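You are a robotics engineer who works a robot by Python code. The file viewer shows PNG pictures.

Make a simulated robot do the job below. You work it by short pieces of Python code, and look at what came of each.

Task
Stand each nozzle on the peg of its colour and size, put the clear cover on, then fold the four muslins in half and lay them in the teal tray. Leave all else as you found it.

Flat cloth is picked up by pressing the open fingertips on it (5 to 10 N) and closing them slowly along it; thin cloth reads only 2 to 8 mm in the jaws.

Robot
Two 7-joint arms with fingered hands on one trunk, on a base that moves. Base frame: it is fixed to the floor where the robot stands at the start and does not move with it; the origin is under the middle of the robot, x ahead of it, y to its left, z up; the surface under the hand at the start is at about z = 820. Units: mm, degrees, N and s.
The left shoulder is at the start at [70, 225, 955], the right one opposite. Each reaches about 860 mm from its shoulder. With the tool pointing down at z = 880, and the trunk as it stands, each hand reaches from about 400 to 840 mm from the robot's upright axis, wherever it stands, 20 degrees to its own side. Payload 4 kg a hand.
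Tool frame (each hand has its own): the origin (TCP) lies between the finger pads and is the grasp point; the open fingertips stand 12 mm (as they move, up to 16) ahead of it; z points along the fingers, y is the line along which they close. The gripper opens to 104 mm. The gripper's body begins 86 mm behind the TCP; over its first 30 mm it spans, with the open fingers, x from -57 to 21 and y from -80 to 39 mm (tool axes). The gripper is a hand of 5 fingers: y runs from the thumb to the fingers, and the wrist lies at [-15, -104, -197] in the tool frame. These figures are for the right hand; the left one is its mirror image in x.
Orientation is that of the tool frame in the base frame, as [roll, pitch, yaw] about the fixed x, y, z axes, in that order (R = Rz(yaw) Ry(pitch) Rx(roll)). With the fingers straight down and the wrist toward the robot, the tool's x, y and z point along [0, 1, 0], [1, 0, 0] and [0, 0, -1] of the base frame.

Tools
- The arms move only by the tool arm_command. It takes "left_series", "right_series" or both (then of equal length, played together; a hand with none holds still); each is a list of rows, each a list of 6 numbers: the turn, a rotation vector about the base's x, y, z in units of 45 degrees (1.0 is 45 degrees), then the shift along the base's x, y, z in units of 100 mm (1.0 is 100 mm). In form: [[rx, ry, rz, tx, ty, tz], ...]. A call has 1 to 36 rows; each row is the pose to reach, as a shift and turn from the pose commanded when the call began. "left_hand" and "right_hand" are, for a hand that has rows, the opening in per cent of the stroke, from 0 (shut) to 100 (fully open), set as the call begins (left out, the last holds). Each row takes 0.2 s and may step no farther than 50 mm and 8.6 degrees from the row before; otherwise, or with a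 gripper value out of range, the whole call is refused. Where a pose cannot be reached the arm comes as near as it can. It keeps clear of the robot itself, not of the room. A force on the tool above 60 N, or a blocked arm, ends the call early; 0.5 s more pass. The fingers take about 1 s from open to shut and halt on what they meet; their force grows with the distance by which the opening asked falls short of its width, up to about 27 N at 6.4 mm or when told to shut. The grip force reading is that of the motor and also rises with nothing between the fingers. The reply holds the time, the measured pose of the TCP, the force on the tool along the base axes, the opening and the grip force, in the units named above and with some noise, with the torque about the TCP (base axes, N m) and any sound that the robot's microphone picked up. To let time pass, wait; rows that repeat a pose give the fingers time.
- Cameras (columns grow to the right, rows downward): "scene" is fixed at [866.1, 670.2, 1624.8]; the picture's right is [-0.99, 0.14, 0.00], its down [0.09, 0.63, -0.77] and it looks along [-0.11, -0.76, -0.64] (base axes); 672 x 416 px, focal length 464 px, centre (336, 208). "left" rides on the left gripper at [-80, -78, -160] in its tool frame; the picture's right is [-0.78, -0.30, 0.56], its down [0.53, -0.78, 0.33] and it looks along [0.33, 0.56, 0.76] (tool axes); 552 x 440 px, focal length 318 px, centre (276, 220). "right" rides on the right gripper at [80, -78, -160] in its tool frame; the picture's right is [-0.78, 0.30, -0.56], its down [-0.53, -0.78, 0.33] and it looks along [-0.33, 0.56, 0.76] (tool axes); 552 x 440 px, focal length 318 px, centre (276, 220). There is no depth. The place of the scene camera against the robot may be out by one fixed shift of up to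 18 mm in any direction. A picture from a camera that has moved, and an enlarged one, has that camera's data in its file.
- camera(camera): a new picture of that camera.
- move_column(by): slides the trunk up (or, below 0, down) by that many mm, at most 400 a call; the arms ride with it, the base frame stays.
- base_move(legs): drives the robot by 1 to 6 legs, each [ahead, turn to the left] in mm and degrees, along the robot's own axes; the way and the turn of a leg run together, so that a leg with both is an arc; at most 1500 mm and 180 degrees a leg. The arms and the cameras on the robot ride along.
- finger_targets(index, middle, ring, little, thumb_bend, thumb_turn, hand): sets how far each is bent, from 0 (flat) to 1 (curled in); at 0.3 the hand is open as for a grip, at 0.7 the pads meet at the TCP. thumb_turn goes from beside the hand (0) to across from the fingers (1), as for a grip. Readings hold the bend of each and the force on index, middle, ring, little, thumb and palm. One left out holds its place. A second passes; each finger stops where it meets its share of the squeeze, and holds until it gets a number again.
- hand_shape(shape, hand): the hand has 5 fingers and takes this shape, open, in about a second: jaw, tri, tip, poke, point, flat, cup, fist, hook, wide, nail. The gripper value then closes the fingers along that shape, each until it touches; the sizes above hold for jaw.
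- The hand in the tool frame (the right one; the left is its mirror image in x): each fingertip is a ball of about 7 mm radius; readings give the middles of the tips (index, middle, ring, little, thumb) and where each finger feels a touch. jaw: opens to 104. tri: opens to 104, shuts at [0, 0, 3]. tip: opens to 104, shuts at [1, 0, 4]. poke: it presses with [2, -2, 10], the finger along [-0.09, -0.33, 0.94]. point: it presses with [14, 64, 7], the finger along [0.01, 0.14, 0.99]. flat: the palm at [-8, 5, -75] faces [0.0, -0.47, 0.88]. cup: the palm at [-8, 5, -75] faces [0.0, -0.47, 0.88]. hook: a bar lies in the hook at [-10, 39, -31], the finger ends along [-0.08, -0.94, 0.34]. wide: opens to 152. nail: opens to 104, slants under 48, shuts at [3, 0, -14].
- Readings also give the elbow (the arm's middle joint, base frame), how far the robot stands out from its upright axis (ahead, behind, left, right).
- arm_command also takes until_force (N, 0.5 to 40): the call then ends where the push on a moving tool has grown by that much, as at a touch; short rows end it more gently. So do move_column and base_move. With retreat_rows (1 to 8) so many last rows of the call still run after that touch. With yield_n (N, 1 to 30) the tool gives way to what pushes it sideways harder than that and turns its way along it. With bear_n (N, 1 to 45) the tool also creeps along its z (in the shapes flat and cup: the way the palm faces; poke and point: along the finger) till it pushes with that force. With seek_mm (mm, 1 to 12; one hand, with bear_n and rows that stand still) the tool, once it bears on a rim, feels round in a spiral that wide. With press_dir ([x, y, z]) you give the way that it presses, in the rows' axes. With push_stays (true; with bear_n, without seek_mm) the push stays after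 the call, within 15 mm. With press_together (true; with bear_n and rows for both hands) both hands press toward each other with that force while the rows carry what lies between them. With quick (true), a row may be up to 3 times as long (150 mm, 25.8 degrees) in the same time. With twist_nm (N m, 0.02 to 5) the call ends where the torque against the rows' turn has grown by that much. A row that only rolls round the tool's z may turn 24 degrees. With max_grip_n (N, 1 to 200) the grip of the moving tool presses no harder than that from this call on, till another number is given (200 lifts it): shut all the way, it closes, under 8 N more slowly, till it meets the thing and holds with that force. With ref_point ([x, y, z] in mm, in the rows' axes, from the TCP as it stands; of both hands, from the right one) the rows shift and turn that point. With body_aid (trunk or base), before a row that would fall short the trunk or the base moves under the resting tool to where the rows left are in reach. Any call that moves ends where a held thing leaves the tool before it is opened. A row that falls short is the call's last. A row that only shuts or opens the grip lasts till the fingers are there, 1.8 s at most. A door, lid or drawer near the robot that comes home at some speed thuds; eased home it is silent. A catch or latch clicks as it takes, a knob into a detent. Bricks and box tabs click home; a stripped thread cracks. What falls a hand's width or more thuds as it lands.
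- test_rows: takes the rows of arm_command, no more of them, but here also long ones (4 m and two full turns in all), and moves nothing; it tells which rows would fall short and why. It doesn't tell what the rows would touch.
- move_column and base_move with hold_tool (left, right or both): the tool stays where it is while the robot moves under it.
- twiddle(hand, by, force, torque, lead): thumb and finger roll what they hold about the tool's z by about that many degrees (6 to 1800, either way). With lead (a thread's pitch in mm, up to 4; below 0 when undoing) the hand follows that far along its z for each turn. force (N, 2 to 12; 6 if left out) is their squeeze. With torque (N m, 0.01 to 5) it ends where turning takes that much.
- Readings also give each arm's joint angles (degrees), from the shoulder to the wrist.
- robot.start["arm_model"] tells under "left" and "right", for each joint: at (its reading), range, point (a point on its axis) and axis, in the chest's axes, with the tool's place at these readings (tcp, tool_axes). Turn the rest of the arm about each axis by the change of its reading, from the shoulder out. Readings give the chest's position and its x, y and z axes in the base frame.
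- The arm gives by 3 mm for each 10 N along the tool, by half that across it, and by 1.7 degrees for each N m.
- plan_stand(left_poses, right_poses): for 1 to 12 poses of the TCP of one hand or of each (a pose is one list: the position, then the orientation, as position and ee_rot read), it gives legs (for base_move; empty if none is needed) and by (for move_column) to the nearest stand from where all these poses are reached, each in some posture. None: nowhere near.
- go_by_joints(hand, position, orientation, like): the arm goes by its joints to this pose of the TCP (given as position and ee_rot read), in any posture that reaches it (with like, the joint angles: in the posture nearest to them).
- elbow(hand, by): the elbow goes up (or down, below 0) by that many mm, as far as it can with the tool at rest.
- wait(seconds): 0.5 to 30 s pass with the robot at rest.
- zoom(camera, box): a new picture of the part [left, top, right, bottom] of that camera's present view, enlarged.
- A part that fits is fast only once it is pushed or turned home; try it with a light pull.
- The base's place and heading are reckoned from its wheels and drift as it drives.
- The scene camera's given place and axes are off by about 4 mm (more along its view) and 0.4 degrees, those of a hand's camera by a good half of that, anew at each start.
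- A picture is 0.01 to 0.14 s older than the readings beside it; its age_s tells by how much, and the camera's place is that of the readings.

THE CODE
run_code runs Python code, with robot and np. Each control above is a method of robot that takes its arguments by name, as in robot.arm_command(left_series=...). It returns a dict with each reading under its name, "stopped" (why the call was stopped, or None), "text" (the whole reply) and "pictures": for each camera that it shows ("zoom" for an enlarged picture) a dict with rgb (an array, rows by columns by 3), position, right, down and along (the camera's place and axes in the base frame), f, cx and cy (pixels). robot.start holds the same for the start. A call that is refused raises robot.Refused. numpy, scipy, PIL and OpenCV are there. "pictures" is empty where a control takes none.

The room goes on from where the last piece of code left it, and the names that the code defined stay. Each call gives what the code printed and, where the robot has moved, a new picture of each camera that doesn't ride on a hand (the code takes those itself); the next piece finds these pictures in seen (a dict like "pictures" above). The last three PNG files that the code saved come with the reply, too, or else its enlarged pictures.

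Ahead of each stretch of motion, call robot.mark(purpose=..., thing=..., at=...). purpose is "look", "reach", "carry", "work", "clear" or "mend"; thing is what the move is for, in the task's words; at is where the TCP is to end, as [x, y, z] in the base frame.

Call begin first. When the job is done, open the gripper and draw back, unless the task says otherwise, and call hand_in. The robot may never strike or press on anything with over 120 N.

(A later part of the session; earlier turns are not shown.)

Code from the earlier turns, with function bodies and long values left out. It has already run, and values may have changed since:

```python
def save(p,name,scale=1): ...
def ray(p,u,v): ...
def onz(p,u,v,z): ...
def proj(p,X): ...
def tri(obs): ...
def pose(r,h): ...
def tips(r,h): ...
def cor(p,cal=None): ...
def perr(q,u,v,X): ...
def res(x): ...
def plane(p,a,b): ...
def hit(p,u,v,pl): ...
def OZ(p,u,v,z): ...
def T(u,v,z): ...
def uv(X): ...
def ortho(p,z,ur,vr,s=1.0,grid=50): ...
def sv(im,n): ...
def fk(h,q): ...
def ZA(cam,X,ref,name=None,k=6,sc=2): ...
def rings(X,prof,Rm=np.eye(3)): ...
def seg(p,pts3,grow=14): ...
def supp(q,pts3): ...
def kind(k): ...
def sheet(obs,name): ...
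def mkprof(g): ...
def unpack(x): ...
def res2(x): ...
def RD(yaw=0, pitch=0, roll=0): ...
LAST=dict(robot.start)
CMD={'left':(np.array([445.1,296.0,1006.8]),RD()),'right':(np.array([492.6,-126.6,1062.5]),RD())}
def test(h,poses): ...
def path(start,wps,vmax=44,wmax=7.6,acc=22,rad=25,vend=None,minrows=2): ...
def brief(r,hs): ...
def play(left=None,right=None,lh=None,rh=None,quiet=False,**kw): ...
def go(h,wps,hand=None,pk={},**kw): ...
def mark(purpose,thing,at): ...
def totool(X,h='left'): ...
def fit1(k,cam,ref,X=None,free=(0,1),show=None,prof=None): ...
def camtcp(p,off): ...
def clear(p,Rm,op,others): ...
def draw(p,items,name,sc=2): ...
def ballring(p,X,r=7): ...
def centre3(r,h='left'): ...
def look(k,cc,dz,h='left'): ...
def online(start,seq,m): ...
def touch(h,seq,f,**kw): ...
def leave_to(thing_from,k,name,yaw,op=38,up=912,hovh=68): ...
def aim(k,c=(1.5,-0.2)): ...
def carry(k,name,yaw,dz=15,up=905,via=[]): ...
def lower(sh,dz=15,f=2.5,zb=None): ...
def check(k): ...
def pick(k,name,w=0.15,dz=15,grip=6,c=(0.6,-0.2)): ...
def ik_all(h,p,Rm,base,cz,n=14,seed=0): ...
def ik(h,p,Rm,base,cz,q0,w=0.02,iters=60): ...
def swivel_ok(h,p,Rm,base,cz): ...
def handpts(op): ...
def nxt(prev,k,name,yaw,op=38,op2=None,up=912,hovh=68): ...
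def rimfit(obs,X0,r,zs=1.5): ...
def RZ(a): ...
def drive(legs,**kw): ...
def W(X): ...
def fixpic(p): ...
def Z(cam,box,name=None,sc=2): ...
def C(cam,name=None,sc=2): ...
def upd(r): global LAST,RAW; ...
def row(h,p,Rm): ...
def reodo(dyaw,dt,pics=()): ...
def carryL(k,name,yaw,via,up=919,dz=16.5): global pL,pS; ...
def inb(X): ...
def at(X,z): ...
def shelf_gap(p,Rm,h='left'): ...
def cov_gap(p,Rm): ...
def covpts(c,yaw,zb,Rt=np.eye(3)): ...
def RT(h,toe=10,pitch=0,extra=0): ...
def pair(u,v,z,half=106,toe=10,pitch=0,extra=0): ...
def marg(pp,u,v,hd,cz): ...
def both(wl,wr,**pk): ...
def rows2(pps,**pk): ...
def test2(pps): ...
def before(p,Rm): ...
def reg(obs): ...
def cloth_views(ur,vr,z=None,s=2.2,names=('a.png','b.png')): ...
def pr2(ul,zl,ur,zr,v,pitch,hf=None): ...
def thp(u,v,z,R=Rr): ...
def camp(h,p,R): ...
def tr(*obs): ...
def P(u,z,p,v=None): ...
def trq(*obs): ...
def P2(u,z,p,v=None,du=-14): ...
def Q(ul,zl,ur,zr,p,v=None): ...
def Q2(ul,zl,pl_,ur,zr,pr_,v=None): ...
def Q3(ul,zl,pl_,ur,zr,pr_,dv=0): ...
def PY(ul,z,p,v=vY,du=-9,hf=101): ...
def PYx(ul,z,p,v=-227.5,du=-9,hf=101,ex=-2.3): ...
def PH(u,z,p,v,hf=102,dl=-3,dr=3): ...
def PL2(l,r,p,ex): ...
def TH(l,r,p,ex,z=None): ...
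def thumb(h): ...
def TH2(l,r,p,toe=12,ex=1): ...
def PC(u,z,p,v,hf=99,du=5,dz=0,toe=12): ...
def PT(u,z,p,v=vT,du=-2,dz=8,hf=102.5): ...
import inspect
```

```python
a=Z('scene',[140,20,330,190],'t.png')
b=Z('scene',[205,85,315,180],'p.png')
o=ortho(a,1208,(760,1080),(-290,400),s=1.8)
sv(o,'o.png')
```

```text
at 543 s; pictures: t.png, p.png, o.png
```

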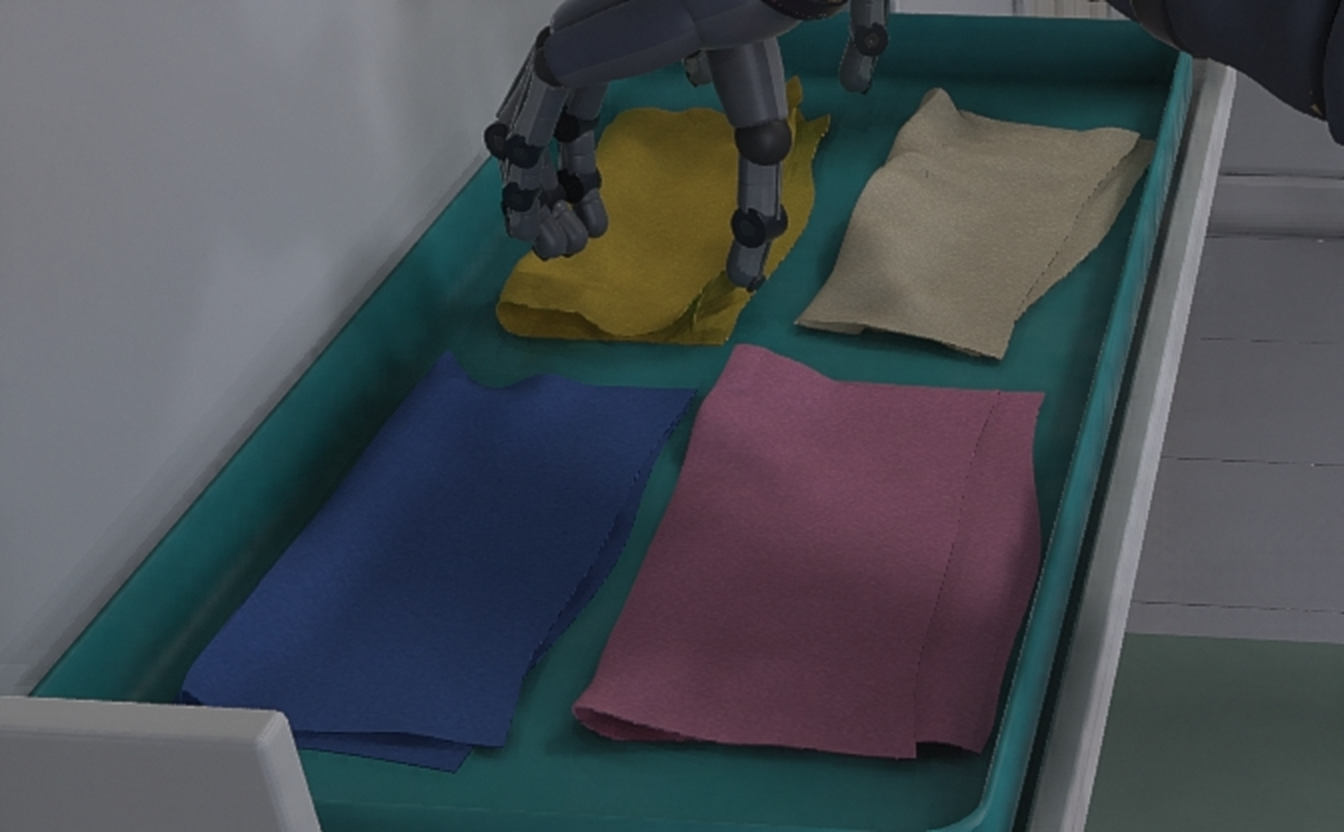

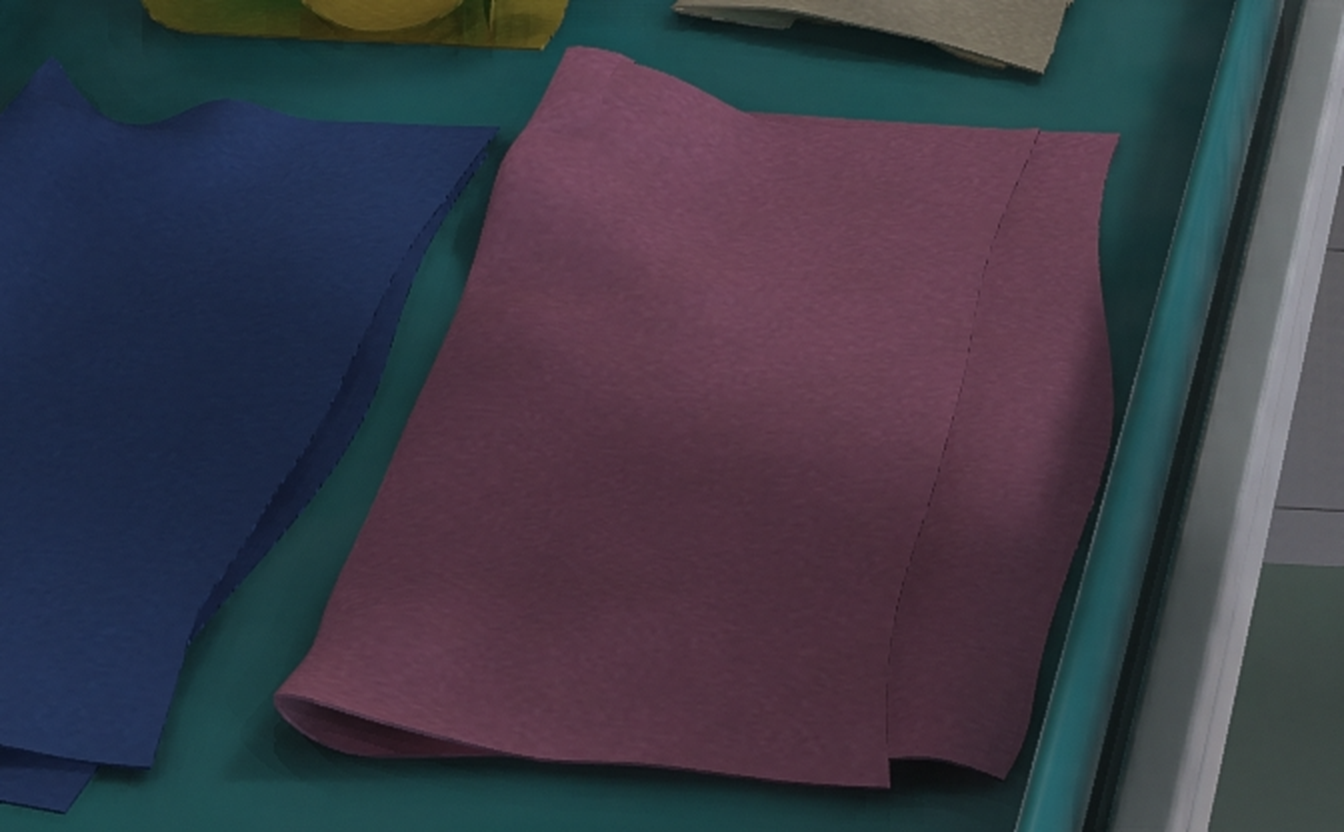

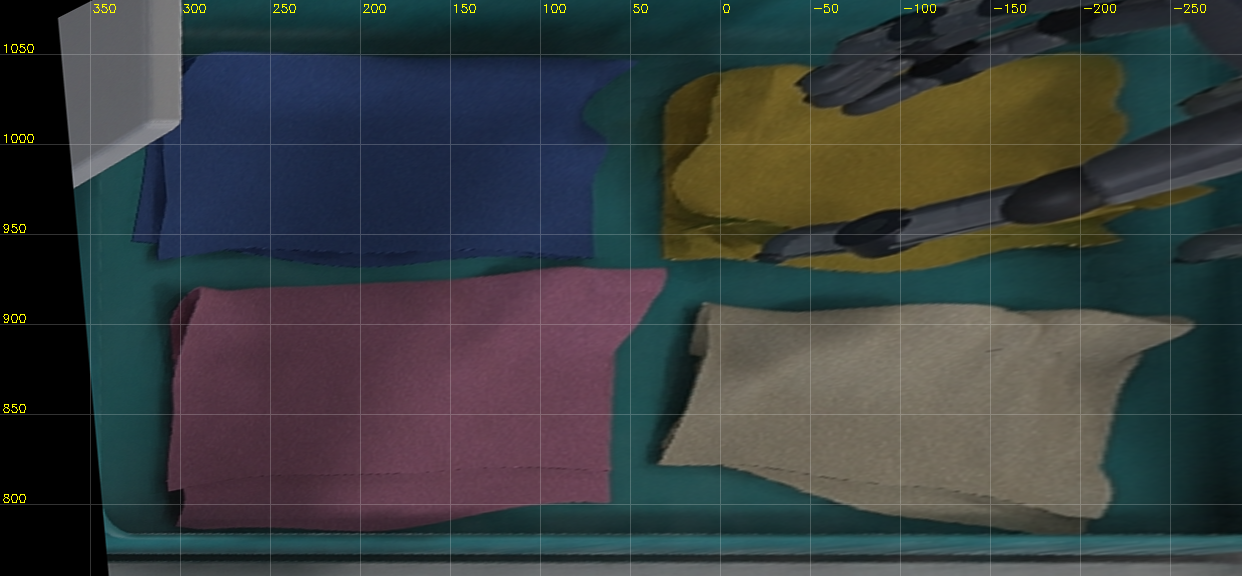

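```python
p1=PT(955,1296,8,dz=0,du=0); p2=PT(665,1310,2,dz=0,du=0,hf=115)
for p in (p1,p2): print({h:np.round(uv(p[h][0])) for h in p}, marg(p,176,-122,-5,1381))
wl,wr=rows2([p1,p2],rad=35)
print(len(wl))
for a,b in zip(wl,wr): print(np.round(uv(a[0])),np.round(uv(b[0])),round(shelf_gap(*a,'left')),round(shelf_gap(*b,'right')))
t=robot.test_rows(left_series=[row('left',*p) for p in wl],right_series=[row('right',*p) for p in wr]); print(t['text'])
```

```text
{'left': array([ 955.,    1., 1296.]), 'right': array([ 955., -204., 1296.])} 49(j6)/24(j2)
{'left': array([ 665.,   13., 1310.]), 'right': array([ 665., -217., 1310.])} 17(j4)/27(j4)
11
[ 964.   -1. 1252.] [ 965. -205. 1252.] 38 38
[ 955.    0. 1282.] [ 956. -205. 1282.] 68 68
[ 927.    2. 1297.] [ 927. -206. 1297.] 83 83
[ 888.    3. 1299.] [ 888. -207. 1299.] 84 84
[ 849.    5. 1301.] [ 849. -209. 1301.] 86 86
[ 809.    7. 1303.] [ 809. -211. 1303.] 87 87
[ 770.    8. 1305.] [ 770. -212. 1305.] 88 88
[ 730.   10. 1307.] [ 730. -214. 1307.] 89 89
[ 695.   12. 1309.] [ 695. -216. 1309.] 92 92
[ 673.   13. 1310.] [ 673. -217. 1310.] 98 98
[ 665.   13. 1310.] [ 665. -217. 1310.] 101 101
every row is in reach
left fingertips at the last pose, as now bent (base frame): [[667.0, -162.0, 1307.0], [675.0, -147.0, 1307.0], [682.0, -132.0, 1312.0], [690.0, -119.0, 1324.0], [605.0, -125.0, 1306.0]]
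right fingertips at the last pose, as now bent (base frame): [[617.0, -361.0, 1307.0], [617.0, -378.0, 1307.0], [617.0, -395.0, 1311.0], [618.0, -409.0, 1323.0], [545.0, -365.0, 1306.0]]
at 543 s; pictures: scene
```

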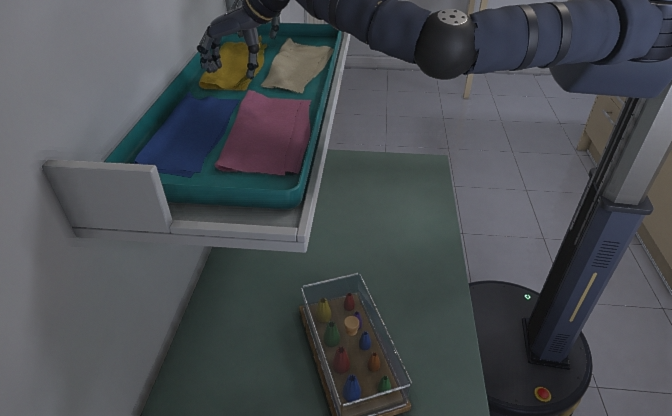

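```python
mark('clear','yellow muslin in the teal tray',p2['right'][0])
r=play(wl,wr,lh=100,rh=100)
print(r['stopped']); print(r['text'][-600:])
a=Z('scene',[140,10,340,190],'t.png')
o=ortho(a,1208,(760,1080),(-290,400),s=1.8); sv(o,'o.png')
b=Z('scene',[195,20,285,100],'y.png')
```

```text
left t 545.7 stop: None pos [ 647.8 -145.4 1309.9] uv [663.8  14. ] rot [177.9, -0.6, 64.5] F [0.5, 0.2, 0.6] open 97.5 ff [0.1, 0.0, 0.1, 0.0, 0.1, 0.0] chest z 1380.8
right t 545.7 stop: None pos [ 593.1 -370.6 1310.2] uv [ 664.6 -217.7] rot [178.3, 0.6, 88.3] F [0.4, 0.1, -0.1] open 95.6 ff [0.0, 0.1, 0.0, 0.1, 0.1, 0.0] chest z 1380.8
None
ips: [[6.0, 59.5, 3.0], [-10.0, 57.7, 3.9], [-28.2, 59.2, -0.5], [-42.9, 57.0, -18.7], [-0.4, -60.3, 1.0]]
right_joint angles: [100.0, 34.3, -77.8, 116.8, 70.1, -86.3, 64.7]
right_elbow: [331.2, -647.1, 1435.5]
left joints allow a turn about the tool's z of: [220.0, -140.0]
right joints allow a turn about the tool's z of: [150.0, -200.0]
trunk travel left (down, up): [-876.0, 64.0]
robot x, y, heading: [131.6, -155.2, -19.1]
stands out: [573.0, 270.0, 557.0, 463.0]
chest position: [131.8, -156.7, 1380.8]
chest axes: [[0.9445, -0.3284, -0.0001], [0.3284, 0.9445, -0.0002], [0.0002, 0.0001, 1.0]]
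at 547 s; pictures: scene, t.png, o.png, y.png
```

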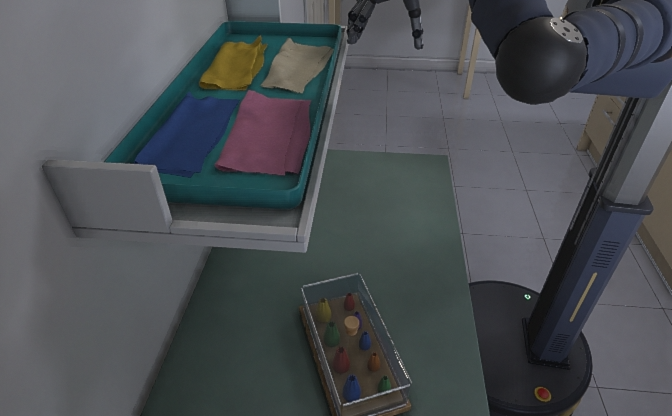

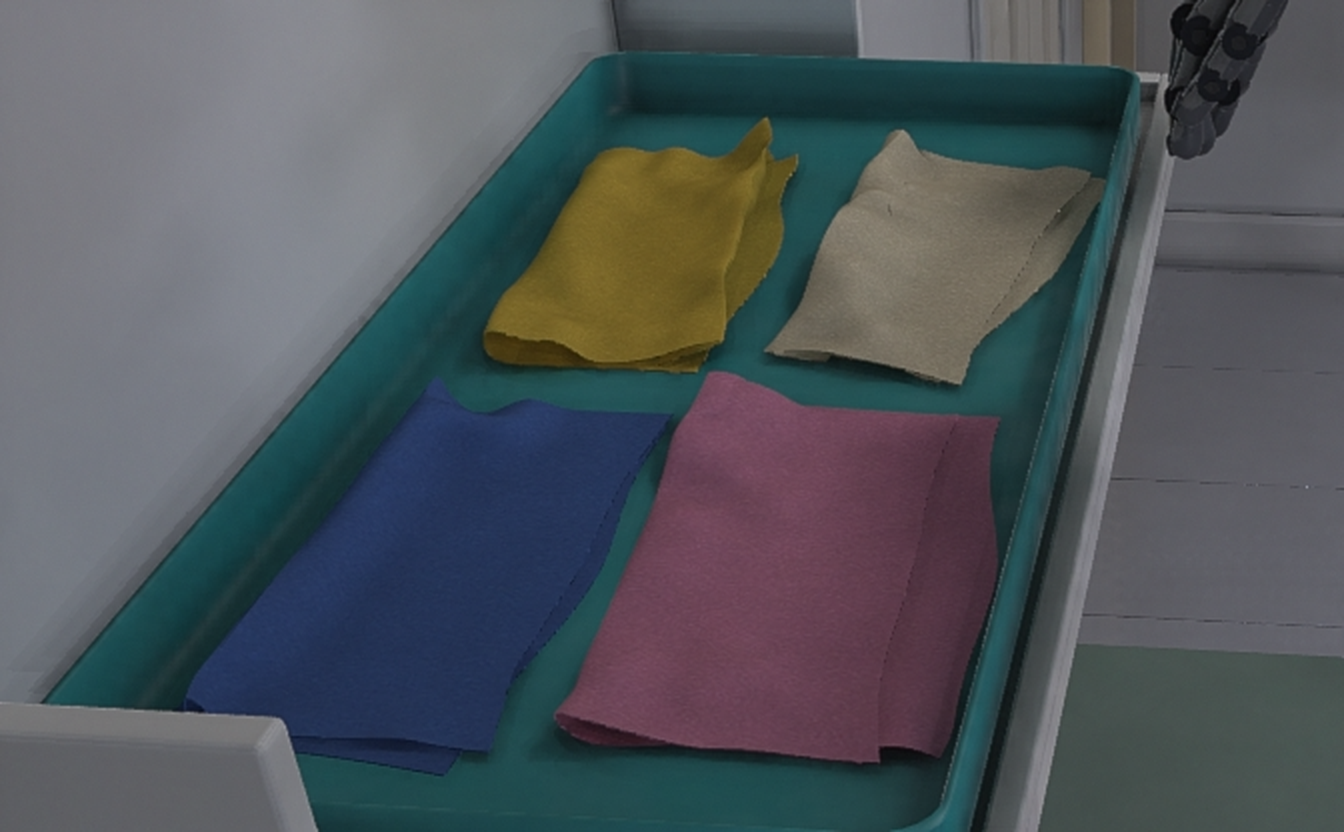

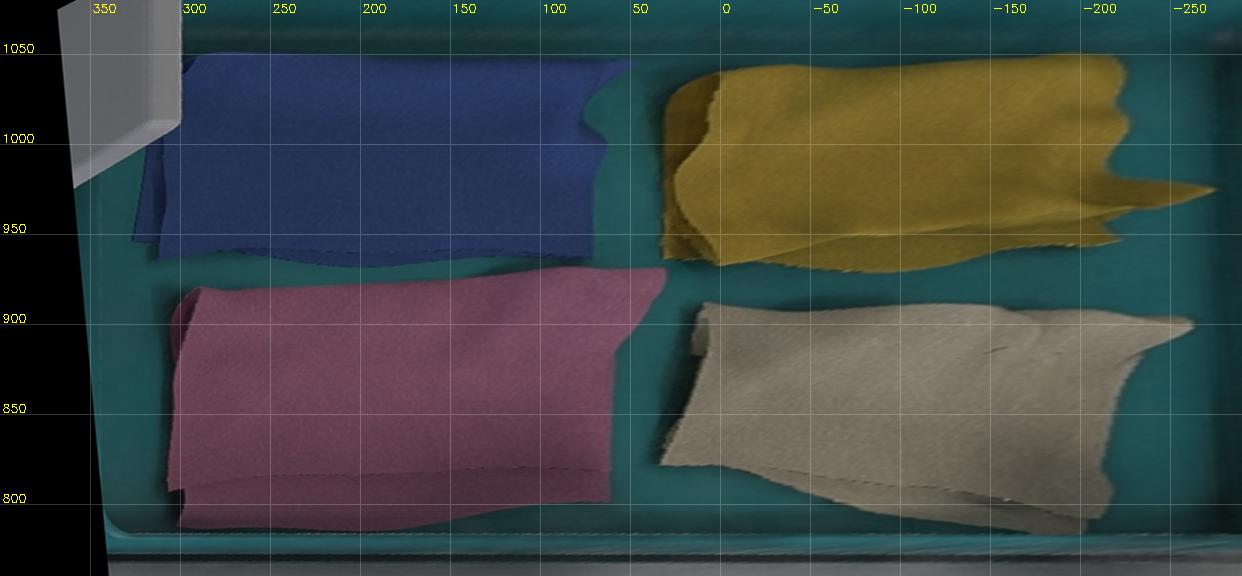

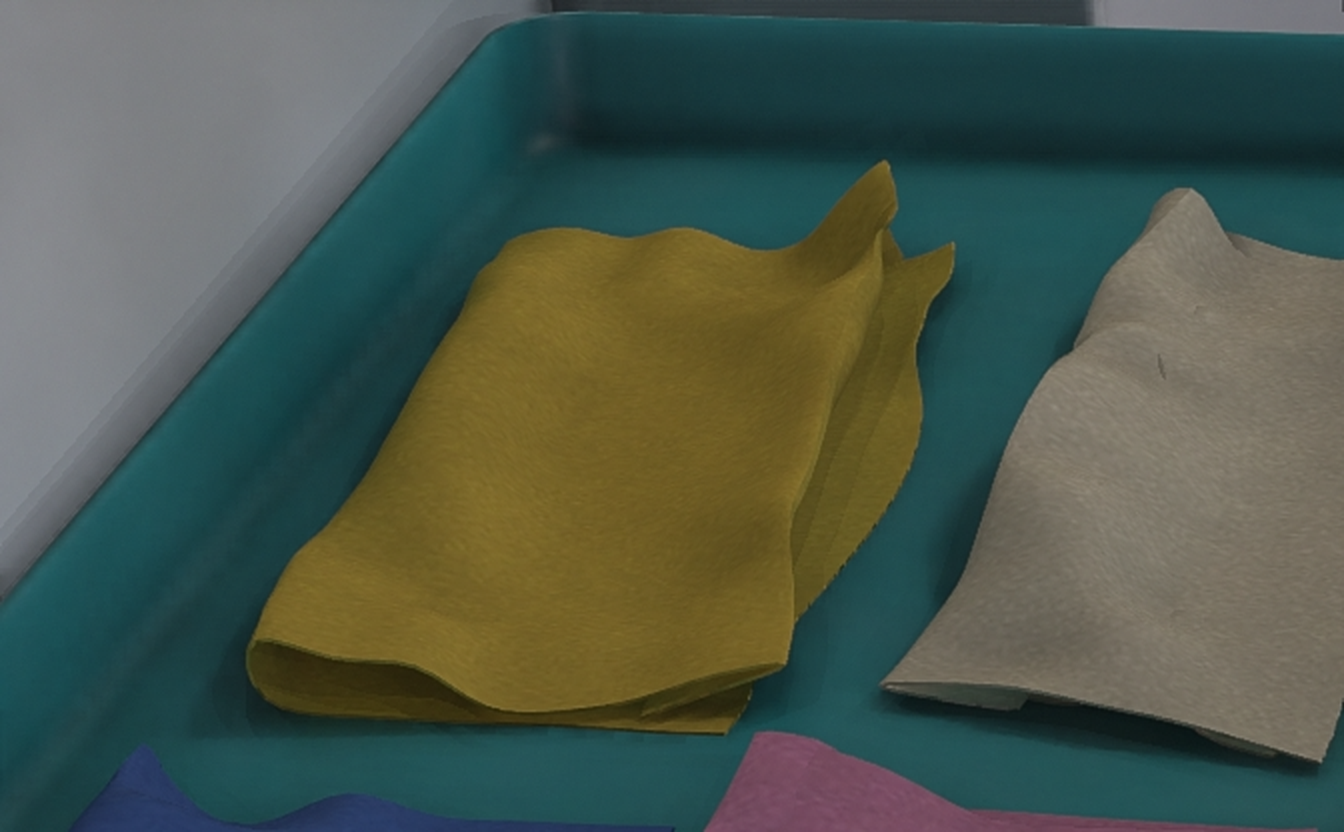

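```python
a=Z('scene',[270,265,440,416],'n.png')
pl=C('left','l.png'); pr=C('right','r.png')
```

```text
at 550 s; pictures: n.png, l.png, r.png
```

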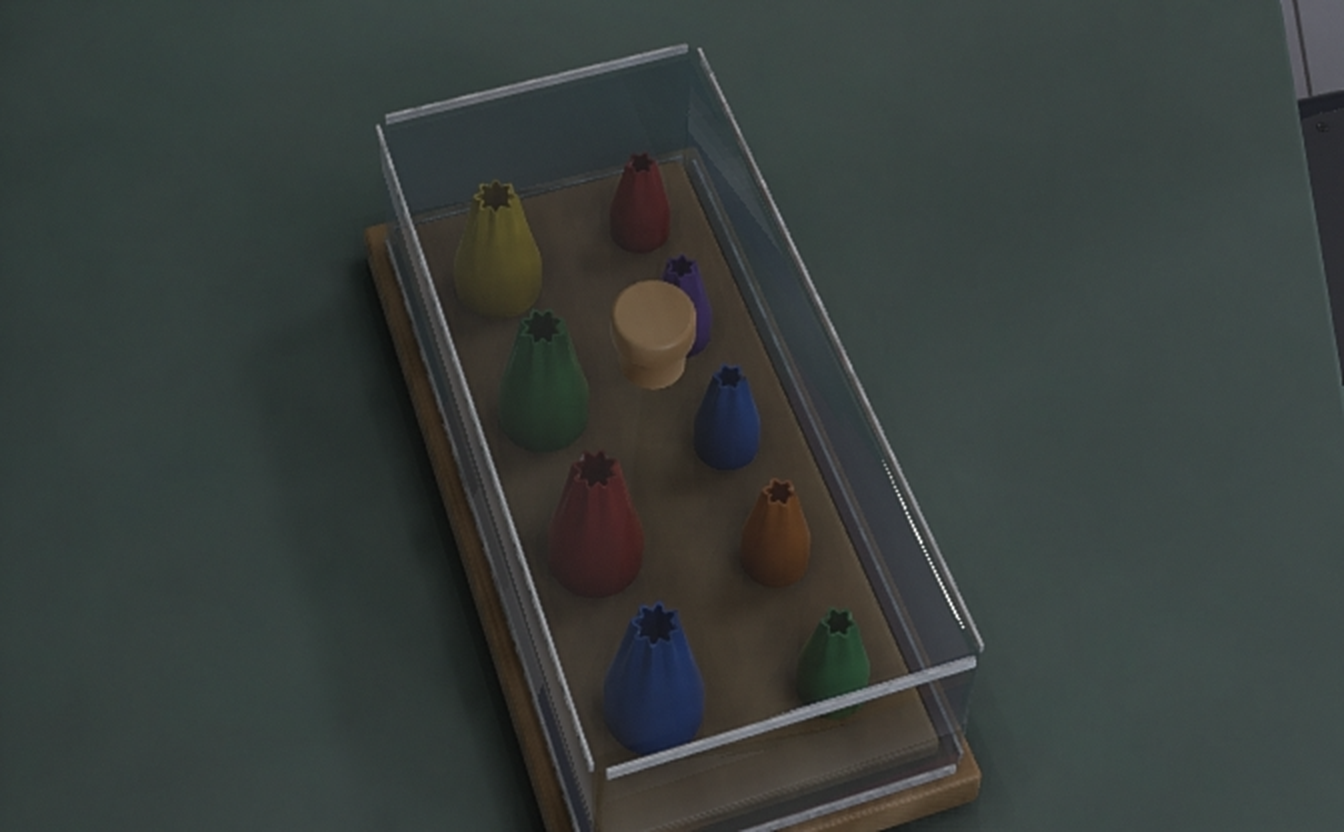

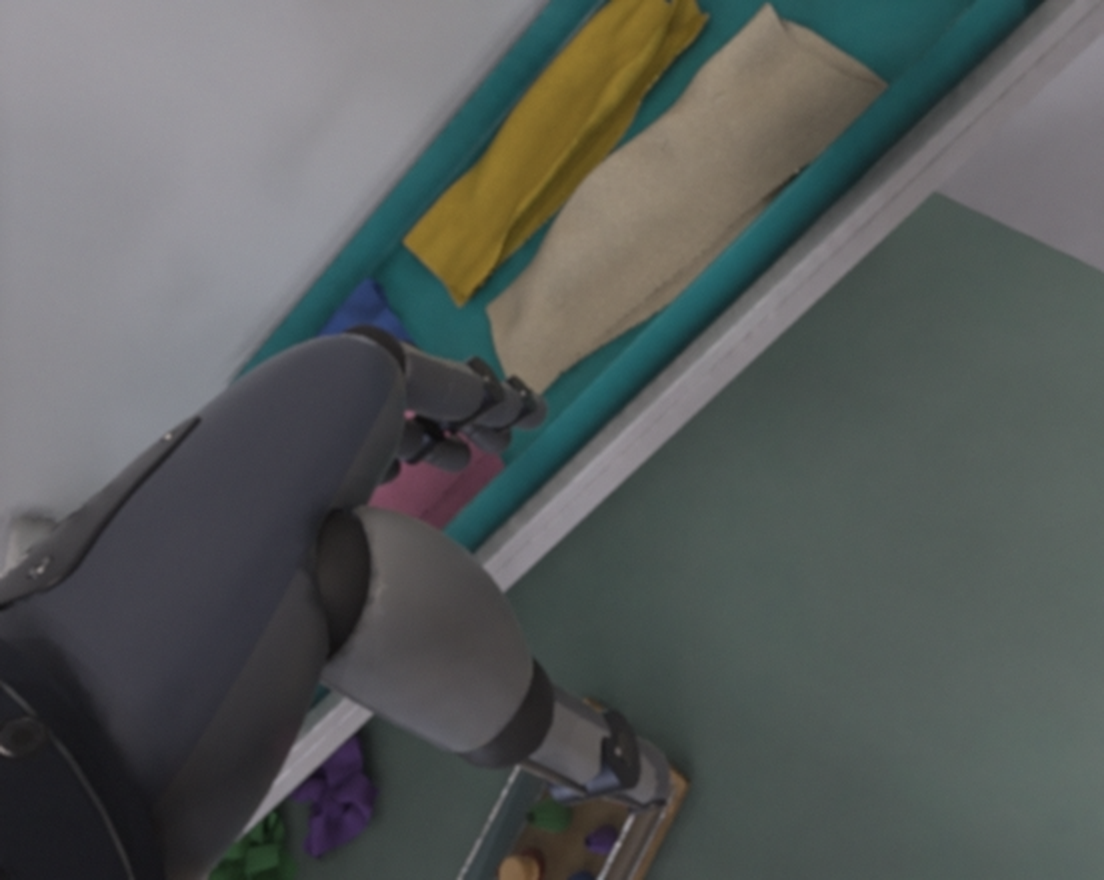

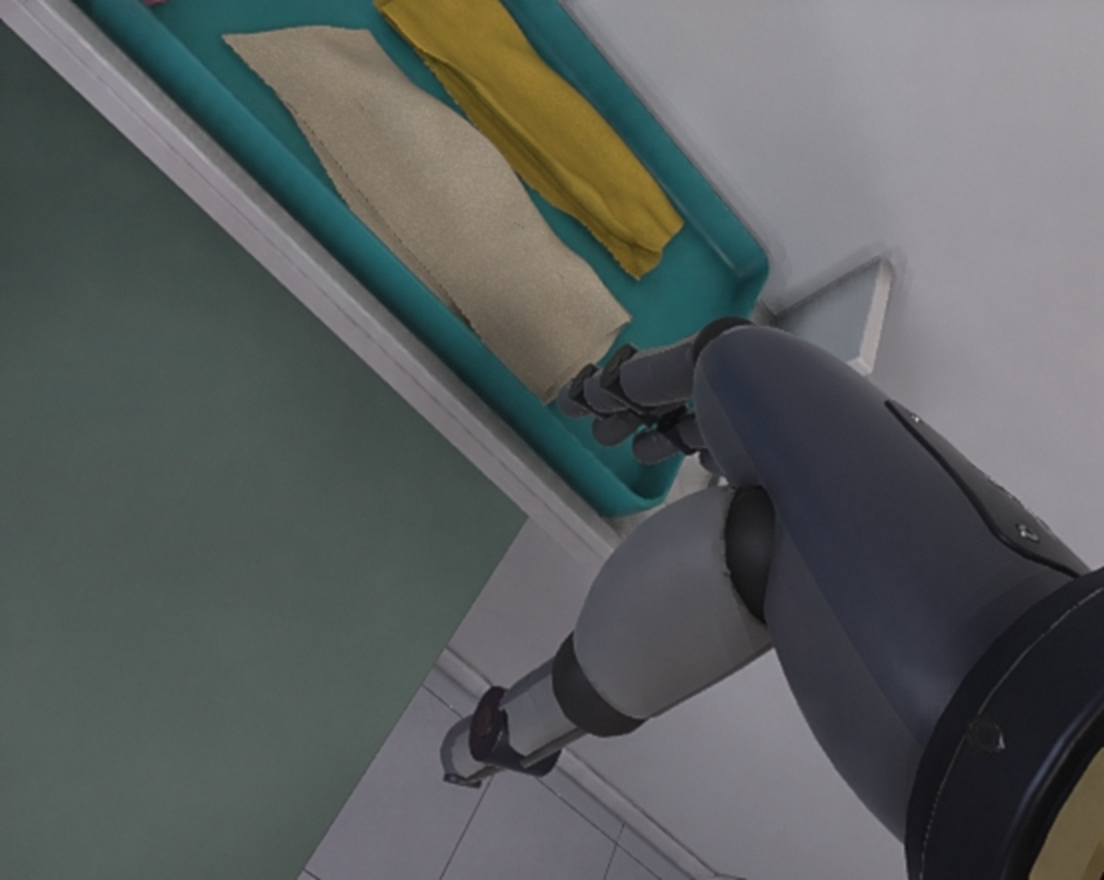

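Request:
hand_in()

```text
Handed in.
```

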